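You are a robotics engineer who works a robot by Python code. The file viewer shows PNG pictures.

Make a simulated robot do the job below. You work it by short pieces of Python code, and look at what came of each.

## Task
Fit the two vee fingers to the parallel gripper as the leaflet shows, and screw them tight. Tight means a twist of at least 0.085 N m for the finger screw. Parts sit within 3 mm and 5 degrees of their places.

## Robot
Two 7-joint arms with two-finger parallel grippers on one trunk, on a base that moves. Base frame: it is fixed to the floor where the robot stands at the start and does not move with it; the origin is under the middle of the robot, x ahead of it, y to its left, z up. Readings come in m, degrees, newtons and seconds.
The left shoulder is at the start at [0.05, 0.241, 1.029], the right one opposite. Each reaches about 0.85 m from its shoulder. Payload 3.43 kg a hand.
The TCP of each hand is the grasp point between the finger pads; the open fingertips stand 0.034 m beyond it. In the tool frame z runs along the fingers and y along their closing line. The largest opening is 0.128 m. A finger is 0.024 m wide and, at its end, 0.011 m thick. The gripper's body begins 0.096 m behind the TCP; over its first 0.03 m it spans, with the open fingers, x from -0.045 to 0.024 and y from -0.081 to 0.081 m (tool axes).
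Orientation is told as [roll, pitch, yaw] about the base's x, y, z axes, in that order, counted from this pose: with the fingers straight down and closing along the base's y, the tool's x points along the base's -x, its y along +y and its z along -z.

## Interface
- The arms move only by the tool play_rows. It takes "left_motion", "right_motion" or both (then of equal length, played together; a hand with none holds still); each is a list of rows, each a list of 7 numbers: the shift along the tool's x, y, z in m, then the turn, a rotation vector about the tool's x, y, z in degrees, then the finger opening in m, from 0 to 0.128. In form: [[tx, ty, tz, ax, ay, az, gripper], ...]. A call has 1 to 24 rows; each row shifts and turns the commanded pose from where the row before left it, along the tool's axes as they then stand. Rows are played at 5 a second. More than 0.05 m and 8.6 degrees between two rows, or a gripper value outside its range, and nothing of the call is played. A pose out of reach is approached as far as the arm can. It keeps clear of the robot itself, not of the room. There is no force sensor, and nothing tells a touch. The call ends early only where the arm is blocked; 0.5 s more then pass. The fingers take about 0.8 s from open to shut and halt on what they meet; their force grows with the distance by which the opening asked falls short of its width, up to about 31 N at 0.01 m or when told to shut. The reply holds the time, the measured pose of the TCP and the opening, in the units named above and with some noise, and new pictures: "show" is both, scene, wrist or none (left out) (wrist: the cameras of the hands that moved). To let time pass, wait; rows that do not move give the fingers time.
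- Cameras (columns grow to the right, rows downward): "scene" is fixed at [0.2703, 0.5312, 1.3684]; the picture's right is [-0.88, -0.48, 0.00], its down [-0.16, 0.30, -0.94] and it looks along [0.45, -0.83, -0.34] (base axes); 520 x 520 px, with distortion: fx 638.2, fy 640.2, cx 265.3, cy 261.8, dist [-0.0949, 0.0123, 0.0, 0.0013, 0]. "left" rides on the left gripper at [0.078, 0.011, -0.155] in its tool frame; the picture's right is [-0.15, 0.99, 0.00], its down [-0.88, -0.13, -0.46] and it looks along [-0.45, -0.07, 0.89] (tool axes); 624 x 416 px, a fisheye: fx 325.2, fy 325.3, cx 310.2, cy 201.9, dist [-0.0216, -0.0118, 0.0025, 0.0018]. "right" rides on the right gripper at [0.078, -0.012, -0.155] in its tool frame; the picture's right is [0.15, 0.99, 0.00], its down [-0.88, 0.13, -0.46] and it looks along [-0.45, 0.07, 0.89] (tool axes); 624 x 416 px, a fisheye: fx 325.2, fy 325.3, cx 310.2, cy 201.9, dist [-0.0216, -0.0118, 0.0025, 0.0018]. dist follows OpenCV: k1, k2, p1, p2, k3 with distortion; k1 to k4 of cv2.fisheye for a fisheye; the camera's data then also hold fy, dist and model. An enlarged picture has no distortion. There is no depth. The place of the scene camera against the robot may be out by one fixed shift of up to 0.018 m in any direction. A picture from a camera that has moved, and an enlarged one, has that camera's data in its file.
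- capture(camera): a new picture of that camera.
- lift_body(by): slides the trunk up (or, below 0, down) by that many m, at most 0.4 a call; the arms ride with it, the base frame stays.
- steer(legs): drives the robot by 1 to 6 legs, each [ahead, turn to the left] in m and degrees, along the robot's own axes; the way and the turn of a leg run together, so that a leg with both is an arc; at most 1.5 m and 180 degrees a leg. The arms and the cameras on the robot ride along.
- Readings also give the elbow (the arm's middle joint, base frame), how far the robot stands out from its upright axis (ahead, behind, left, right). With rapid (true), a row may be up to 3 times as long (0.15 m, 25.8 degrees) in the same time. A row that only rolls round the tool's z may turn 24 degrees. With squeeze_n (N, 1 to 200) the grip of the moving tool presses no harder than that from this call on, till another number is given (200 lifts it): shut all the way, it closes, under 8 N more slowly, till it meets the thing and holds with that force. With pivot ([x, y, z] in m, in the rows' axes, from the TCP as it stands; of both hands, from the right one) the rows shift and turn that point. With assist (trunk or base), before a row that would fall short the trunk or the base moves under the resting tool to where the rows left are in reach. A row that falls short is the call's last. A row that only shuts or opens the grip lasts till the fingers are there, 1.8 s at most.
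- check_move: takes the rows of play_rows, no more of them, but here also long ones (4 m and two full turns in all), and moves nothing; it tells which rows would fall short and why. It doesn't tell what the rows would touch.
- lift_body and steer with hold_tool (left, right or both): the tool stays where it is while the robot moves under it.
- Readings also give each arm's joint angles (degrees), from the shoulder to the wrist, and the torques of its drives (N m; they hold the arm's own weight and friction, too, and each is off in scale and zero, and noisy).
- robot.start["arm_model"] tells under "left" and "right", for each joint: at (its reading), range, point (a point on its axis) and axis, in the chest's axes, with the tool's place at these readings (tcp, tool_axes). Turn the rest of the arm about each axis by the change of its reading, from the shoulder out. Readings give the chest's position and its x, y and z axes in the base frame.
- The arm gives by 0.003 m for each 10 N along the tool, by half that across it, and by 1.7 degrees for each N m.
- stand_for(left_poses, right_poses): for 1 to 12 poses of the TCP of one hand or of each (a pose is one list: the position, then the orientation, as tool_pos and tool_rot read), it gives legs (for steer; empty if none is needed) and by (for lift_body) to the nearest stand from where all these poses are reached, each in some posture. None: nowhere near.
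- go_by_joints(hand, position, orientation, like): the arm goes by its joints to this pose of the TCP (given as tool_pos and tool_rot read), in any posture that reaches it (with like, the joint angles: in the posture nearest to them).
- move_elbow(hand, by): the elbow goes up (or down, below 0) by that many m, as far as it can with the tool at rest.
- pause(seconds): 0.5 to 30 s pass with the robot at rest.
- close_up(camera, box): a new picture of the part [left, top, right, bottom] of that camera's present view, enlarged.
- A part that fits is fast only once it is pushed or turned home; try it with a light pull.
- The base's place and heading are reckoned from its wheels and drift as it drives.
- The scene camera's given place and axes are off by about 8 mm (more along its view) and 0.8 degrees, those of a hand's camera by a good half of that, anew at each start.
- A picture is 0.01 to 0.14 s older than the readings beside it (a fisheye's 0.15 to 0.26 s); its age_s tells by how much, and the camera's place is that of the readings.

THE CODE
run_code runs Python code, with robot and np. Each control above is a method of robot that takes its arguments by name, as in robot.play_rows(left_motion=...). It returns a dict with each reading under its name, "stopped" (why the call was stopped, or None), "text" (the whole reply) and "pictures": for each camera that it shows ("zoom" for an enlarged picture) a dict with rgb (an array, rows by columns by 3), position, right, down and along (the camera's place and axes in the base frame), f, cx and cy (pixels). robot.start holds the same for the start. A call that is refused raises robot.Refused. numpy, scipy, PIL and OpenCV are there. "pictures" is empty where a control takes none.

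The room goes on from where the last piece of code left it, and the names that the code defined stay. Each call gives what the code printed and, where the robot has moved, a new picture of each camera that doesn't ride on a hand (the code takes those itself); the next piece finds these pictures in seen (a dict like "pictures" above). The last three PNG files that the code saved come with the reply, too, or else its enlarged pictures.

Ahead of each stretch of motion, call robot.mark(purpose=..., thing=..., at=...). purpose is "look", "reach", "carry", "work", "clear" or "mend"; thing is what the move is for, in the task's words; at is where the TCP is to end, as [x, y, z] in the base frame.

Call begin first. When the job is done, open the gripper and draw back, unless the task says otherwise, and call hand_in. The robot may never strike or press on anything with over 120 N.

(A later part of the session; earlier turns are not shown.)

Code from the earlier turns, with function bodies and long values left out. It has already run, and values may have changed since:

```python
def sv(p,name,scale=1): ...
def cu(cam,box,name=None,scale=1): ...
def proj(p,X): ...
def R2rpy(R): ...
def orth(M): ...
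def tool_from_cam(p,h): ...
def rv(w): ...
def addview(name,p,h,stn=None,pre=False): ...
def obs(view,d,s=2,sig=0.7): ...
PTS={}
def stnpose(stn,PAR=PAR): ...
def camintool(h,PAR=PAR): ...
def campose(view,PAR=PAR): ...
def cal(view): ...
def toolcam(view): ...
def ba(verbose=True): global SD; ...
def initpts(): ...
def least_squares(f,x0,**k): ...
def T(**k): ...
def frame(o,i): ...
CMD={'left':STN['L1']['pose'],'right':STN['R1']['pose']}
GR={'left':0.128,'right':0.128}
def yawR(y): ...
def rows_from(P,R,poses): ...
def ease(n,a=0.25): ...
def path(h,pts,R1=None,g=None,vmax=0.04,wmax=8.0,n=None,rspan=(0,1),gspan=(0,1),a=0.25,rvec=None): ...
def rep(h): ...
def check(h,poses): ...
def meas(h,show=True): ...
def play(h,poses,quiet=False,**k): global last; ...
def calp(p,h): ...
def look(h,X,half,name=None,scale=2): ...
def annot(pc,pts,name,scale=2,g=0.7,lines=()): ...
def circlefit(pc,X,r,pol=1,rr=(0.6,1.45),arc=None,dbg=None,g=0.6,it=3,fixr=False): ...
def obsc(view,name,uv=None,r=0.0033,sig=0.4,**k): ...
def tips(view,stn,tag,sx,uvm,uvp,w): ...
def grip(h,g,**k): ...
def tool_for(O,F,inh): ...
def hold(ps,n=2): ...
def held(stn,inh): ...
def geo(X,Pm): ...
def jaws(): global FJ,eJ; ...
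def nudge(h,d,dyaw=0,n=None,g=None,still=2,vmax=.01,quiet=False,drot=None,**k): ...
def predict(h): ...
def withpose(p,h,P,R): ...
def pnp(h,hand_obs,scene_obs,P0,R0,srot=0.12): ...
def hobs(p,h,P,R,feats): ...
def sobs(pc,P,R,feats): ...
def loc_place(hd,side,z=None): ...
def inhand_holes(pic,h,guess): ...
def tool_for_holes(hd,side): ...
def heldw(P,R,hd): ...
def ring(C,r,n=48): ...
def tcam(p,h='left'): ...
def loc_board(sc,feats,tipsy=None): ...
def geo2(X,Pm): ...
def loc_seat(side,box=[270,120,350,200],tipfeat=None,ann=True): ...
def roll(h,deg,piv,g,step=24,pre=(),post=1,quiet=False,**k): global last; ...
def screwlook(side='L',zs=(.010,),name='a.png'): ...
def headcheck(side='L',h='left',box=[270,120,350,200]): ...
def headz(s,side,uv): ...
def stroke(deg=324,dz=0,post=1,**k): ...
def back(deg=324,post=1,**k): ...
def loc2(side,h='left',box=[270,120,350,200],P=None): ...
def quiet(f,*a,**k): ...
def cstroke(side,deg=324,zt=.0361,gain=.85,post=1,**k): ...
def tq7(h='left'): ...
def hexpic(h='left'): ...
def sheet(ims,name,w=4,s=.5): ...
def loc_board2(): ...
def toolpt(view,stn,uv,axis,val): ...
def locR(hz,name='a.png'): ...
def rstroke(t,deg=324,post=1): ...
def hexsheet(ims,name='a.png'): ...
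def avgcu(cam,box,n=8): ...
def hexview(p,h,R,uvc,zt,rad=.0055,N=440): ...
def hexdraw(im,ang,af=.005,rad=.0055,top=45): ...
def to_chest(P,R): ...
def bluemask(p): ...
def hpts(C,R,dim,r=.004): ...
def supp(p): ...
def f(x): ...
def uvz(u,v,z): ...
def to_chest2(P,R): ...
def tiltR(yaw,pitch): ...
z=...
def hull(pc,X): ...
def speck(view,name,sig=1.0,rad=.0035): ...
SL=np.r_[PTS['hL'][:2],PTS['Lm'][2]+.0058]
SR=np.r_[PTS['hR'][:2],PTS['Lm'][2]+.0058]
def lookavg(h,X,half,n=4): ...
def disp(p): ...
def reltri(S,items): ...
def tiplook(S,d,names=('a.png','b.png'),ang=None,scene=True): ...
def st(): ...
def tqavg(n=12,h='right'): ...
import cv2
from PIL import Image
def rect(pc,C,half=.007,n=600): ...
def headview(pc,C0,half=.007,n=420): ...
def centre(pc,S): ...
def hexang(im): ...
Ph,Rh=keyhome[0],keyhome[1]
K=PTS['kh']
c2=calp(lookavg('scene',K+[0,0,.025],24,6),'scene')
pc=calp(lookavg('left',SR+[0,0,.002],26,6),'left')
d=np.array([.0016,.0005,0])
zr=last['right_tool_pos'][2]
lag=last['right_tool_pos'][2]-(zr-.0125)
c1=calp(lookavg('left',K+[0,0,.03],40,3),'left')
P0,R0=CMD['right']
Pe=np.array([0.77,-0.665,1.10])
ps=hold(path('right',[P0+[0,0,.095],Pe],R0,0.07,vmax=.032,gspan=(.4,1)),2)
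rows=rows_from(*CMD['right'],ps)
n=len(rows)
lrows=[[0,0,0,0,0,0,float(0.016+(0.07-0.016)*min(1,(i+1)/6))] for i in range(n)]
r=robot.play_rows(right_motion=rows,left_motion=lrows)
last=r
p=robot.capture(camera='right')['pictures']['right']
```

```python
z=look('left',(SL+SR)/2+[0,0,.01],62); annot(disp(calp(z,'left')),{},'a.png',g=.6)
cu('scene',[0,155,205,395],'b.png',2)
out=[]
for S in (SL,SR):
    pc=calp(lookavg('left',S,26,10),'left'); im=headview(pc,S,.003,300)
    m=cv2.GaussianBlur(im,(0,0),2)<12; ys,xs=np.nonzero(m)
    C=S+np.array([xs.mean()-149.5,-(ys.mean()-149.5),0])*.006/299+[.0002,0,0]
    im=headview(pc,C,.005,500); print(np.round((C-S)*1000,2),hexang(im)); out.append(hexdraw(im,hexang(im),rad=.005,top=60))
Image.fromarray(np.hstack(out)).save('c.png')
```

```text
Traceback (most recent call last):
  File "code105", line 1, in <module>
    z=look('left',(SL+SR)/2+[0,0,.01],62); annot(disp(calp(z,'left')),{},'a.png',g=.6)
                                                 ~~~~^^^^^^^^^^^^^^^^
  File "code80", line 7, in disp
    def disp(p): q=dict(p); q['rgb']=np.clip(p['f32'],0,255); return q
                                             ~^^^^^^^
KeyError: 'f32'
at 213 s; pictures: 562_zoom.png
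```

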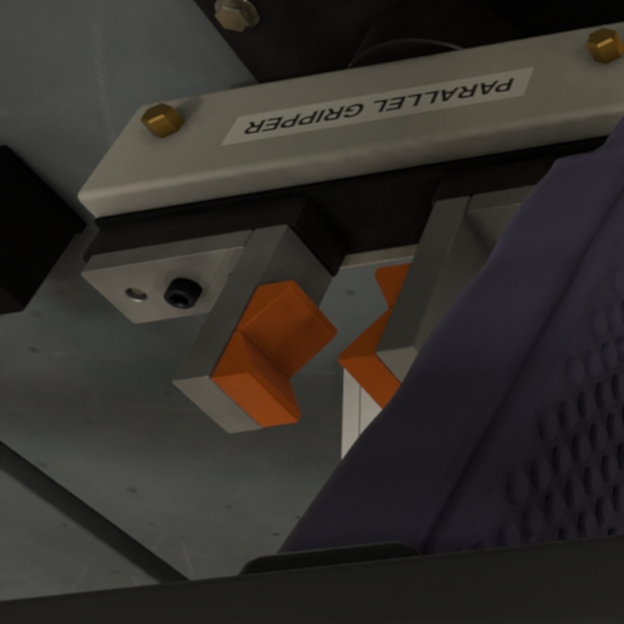

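```python
cu('scene',[0,155,205,395],'b.png',2)
S=SR; pc=calp(lookavg('left',S,26,10),'left'); im=headview(pc,S,.003,300)
m=cv2.GaussianBlur(im,(0,0),2)<12; ys,xs=np.nonzero(m)
C=S+np.array([xs.mean()-149.5,-(ys.mean()-149.5),0])*.006/299+[.0003,-.0003,0]
im=headview(pc,C,.005,500); print(np.round((C-S)*1000,2),hexang(im))
Image.fromarray(hexdraw(im,hexang(im),rad=.005,top=60)).save('c.png')
```

```text
[ 0.45 -0.81  0.  ] 12.688981452747619
at 213 s; pictures: b.png, c.png
```

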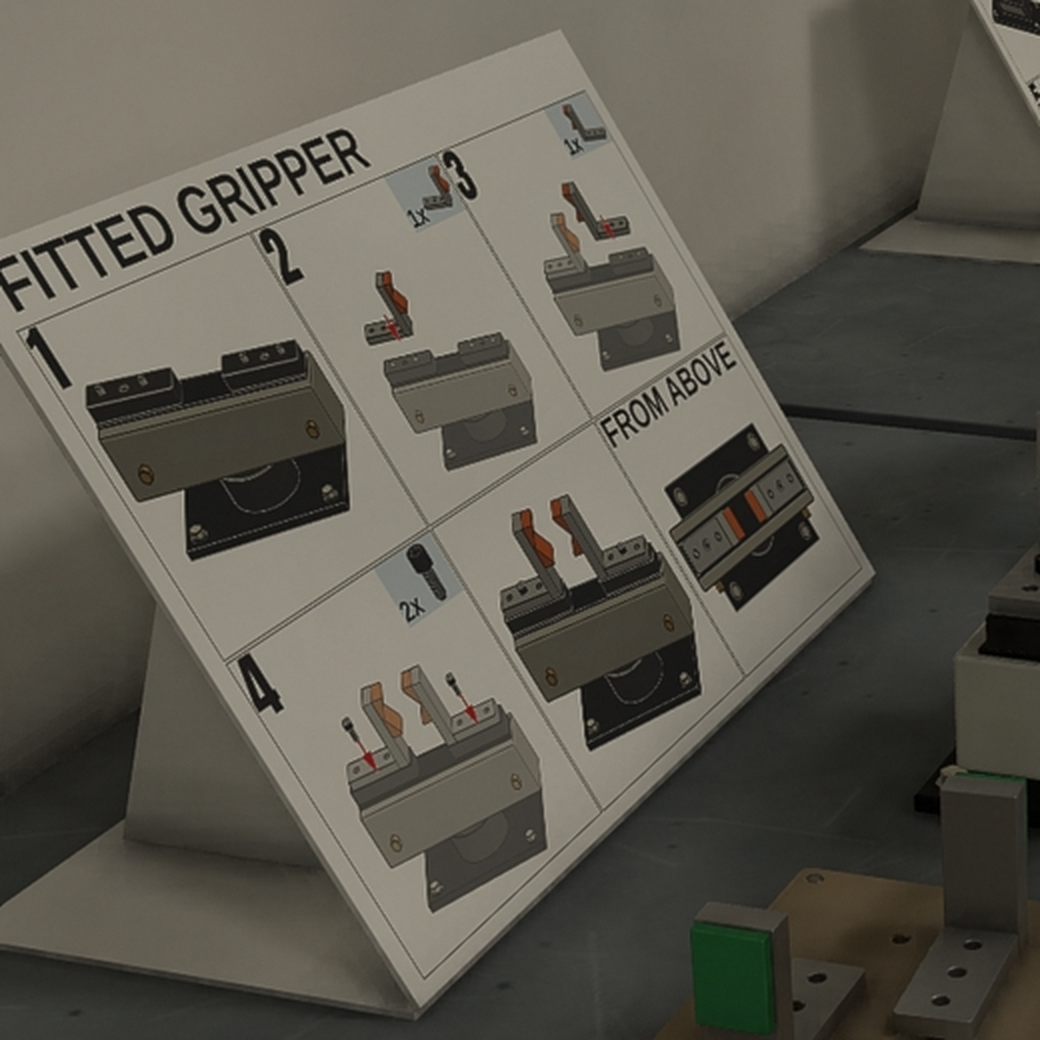

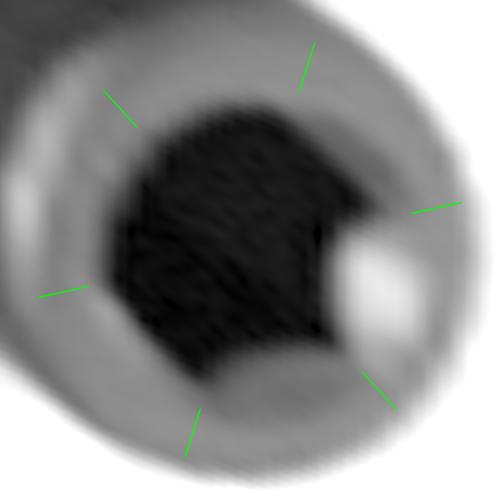

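Request:
hand_in()

```text
Handed in.
```

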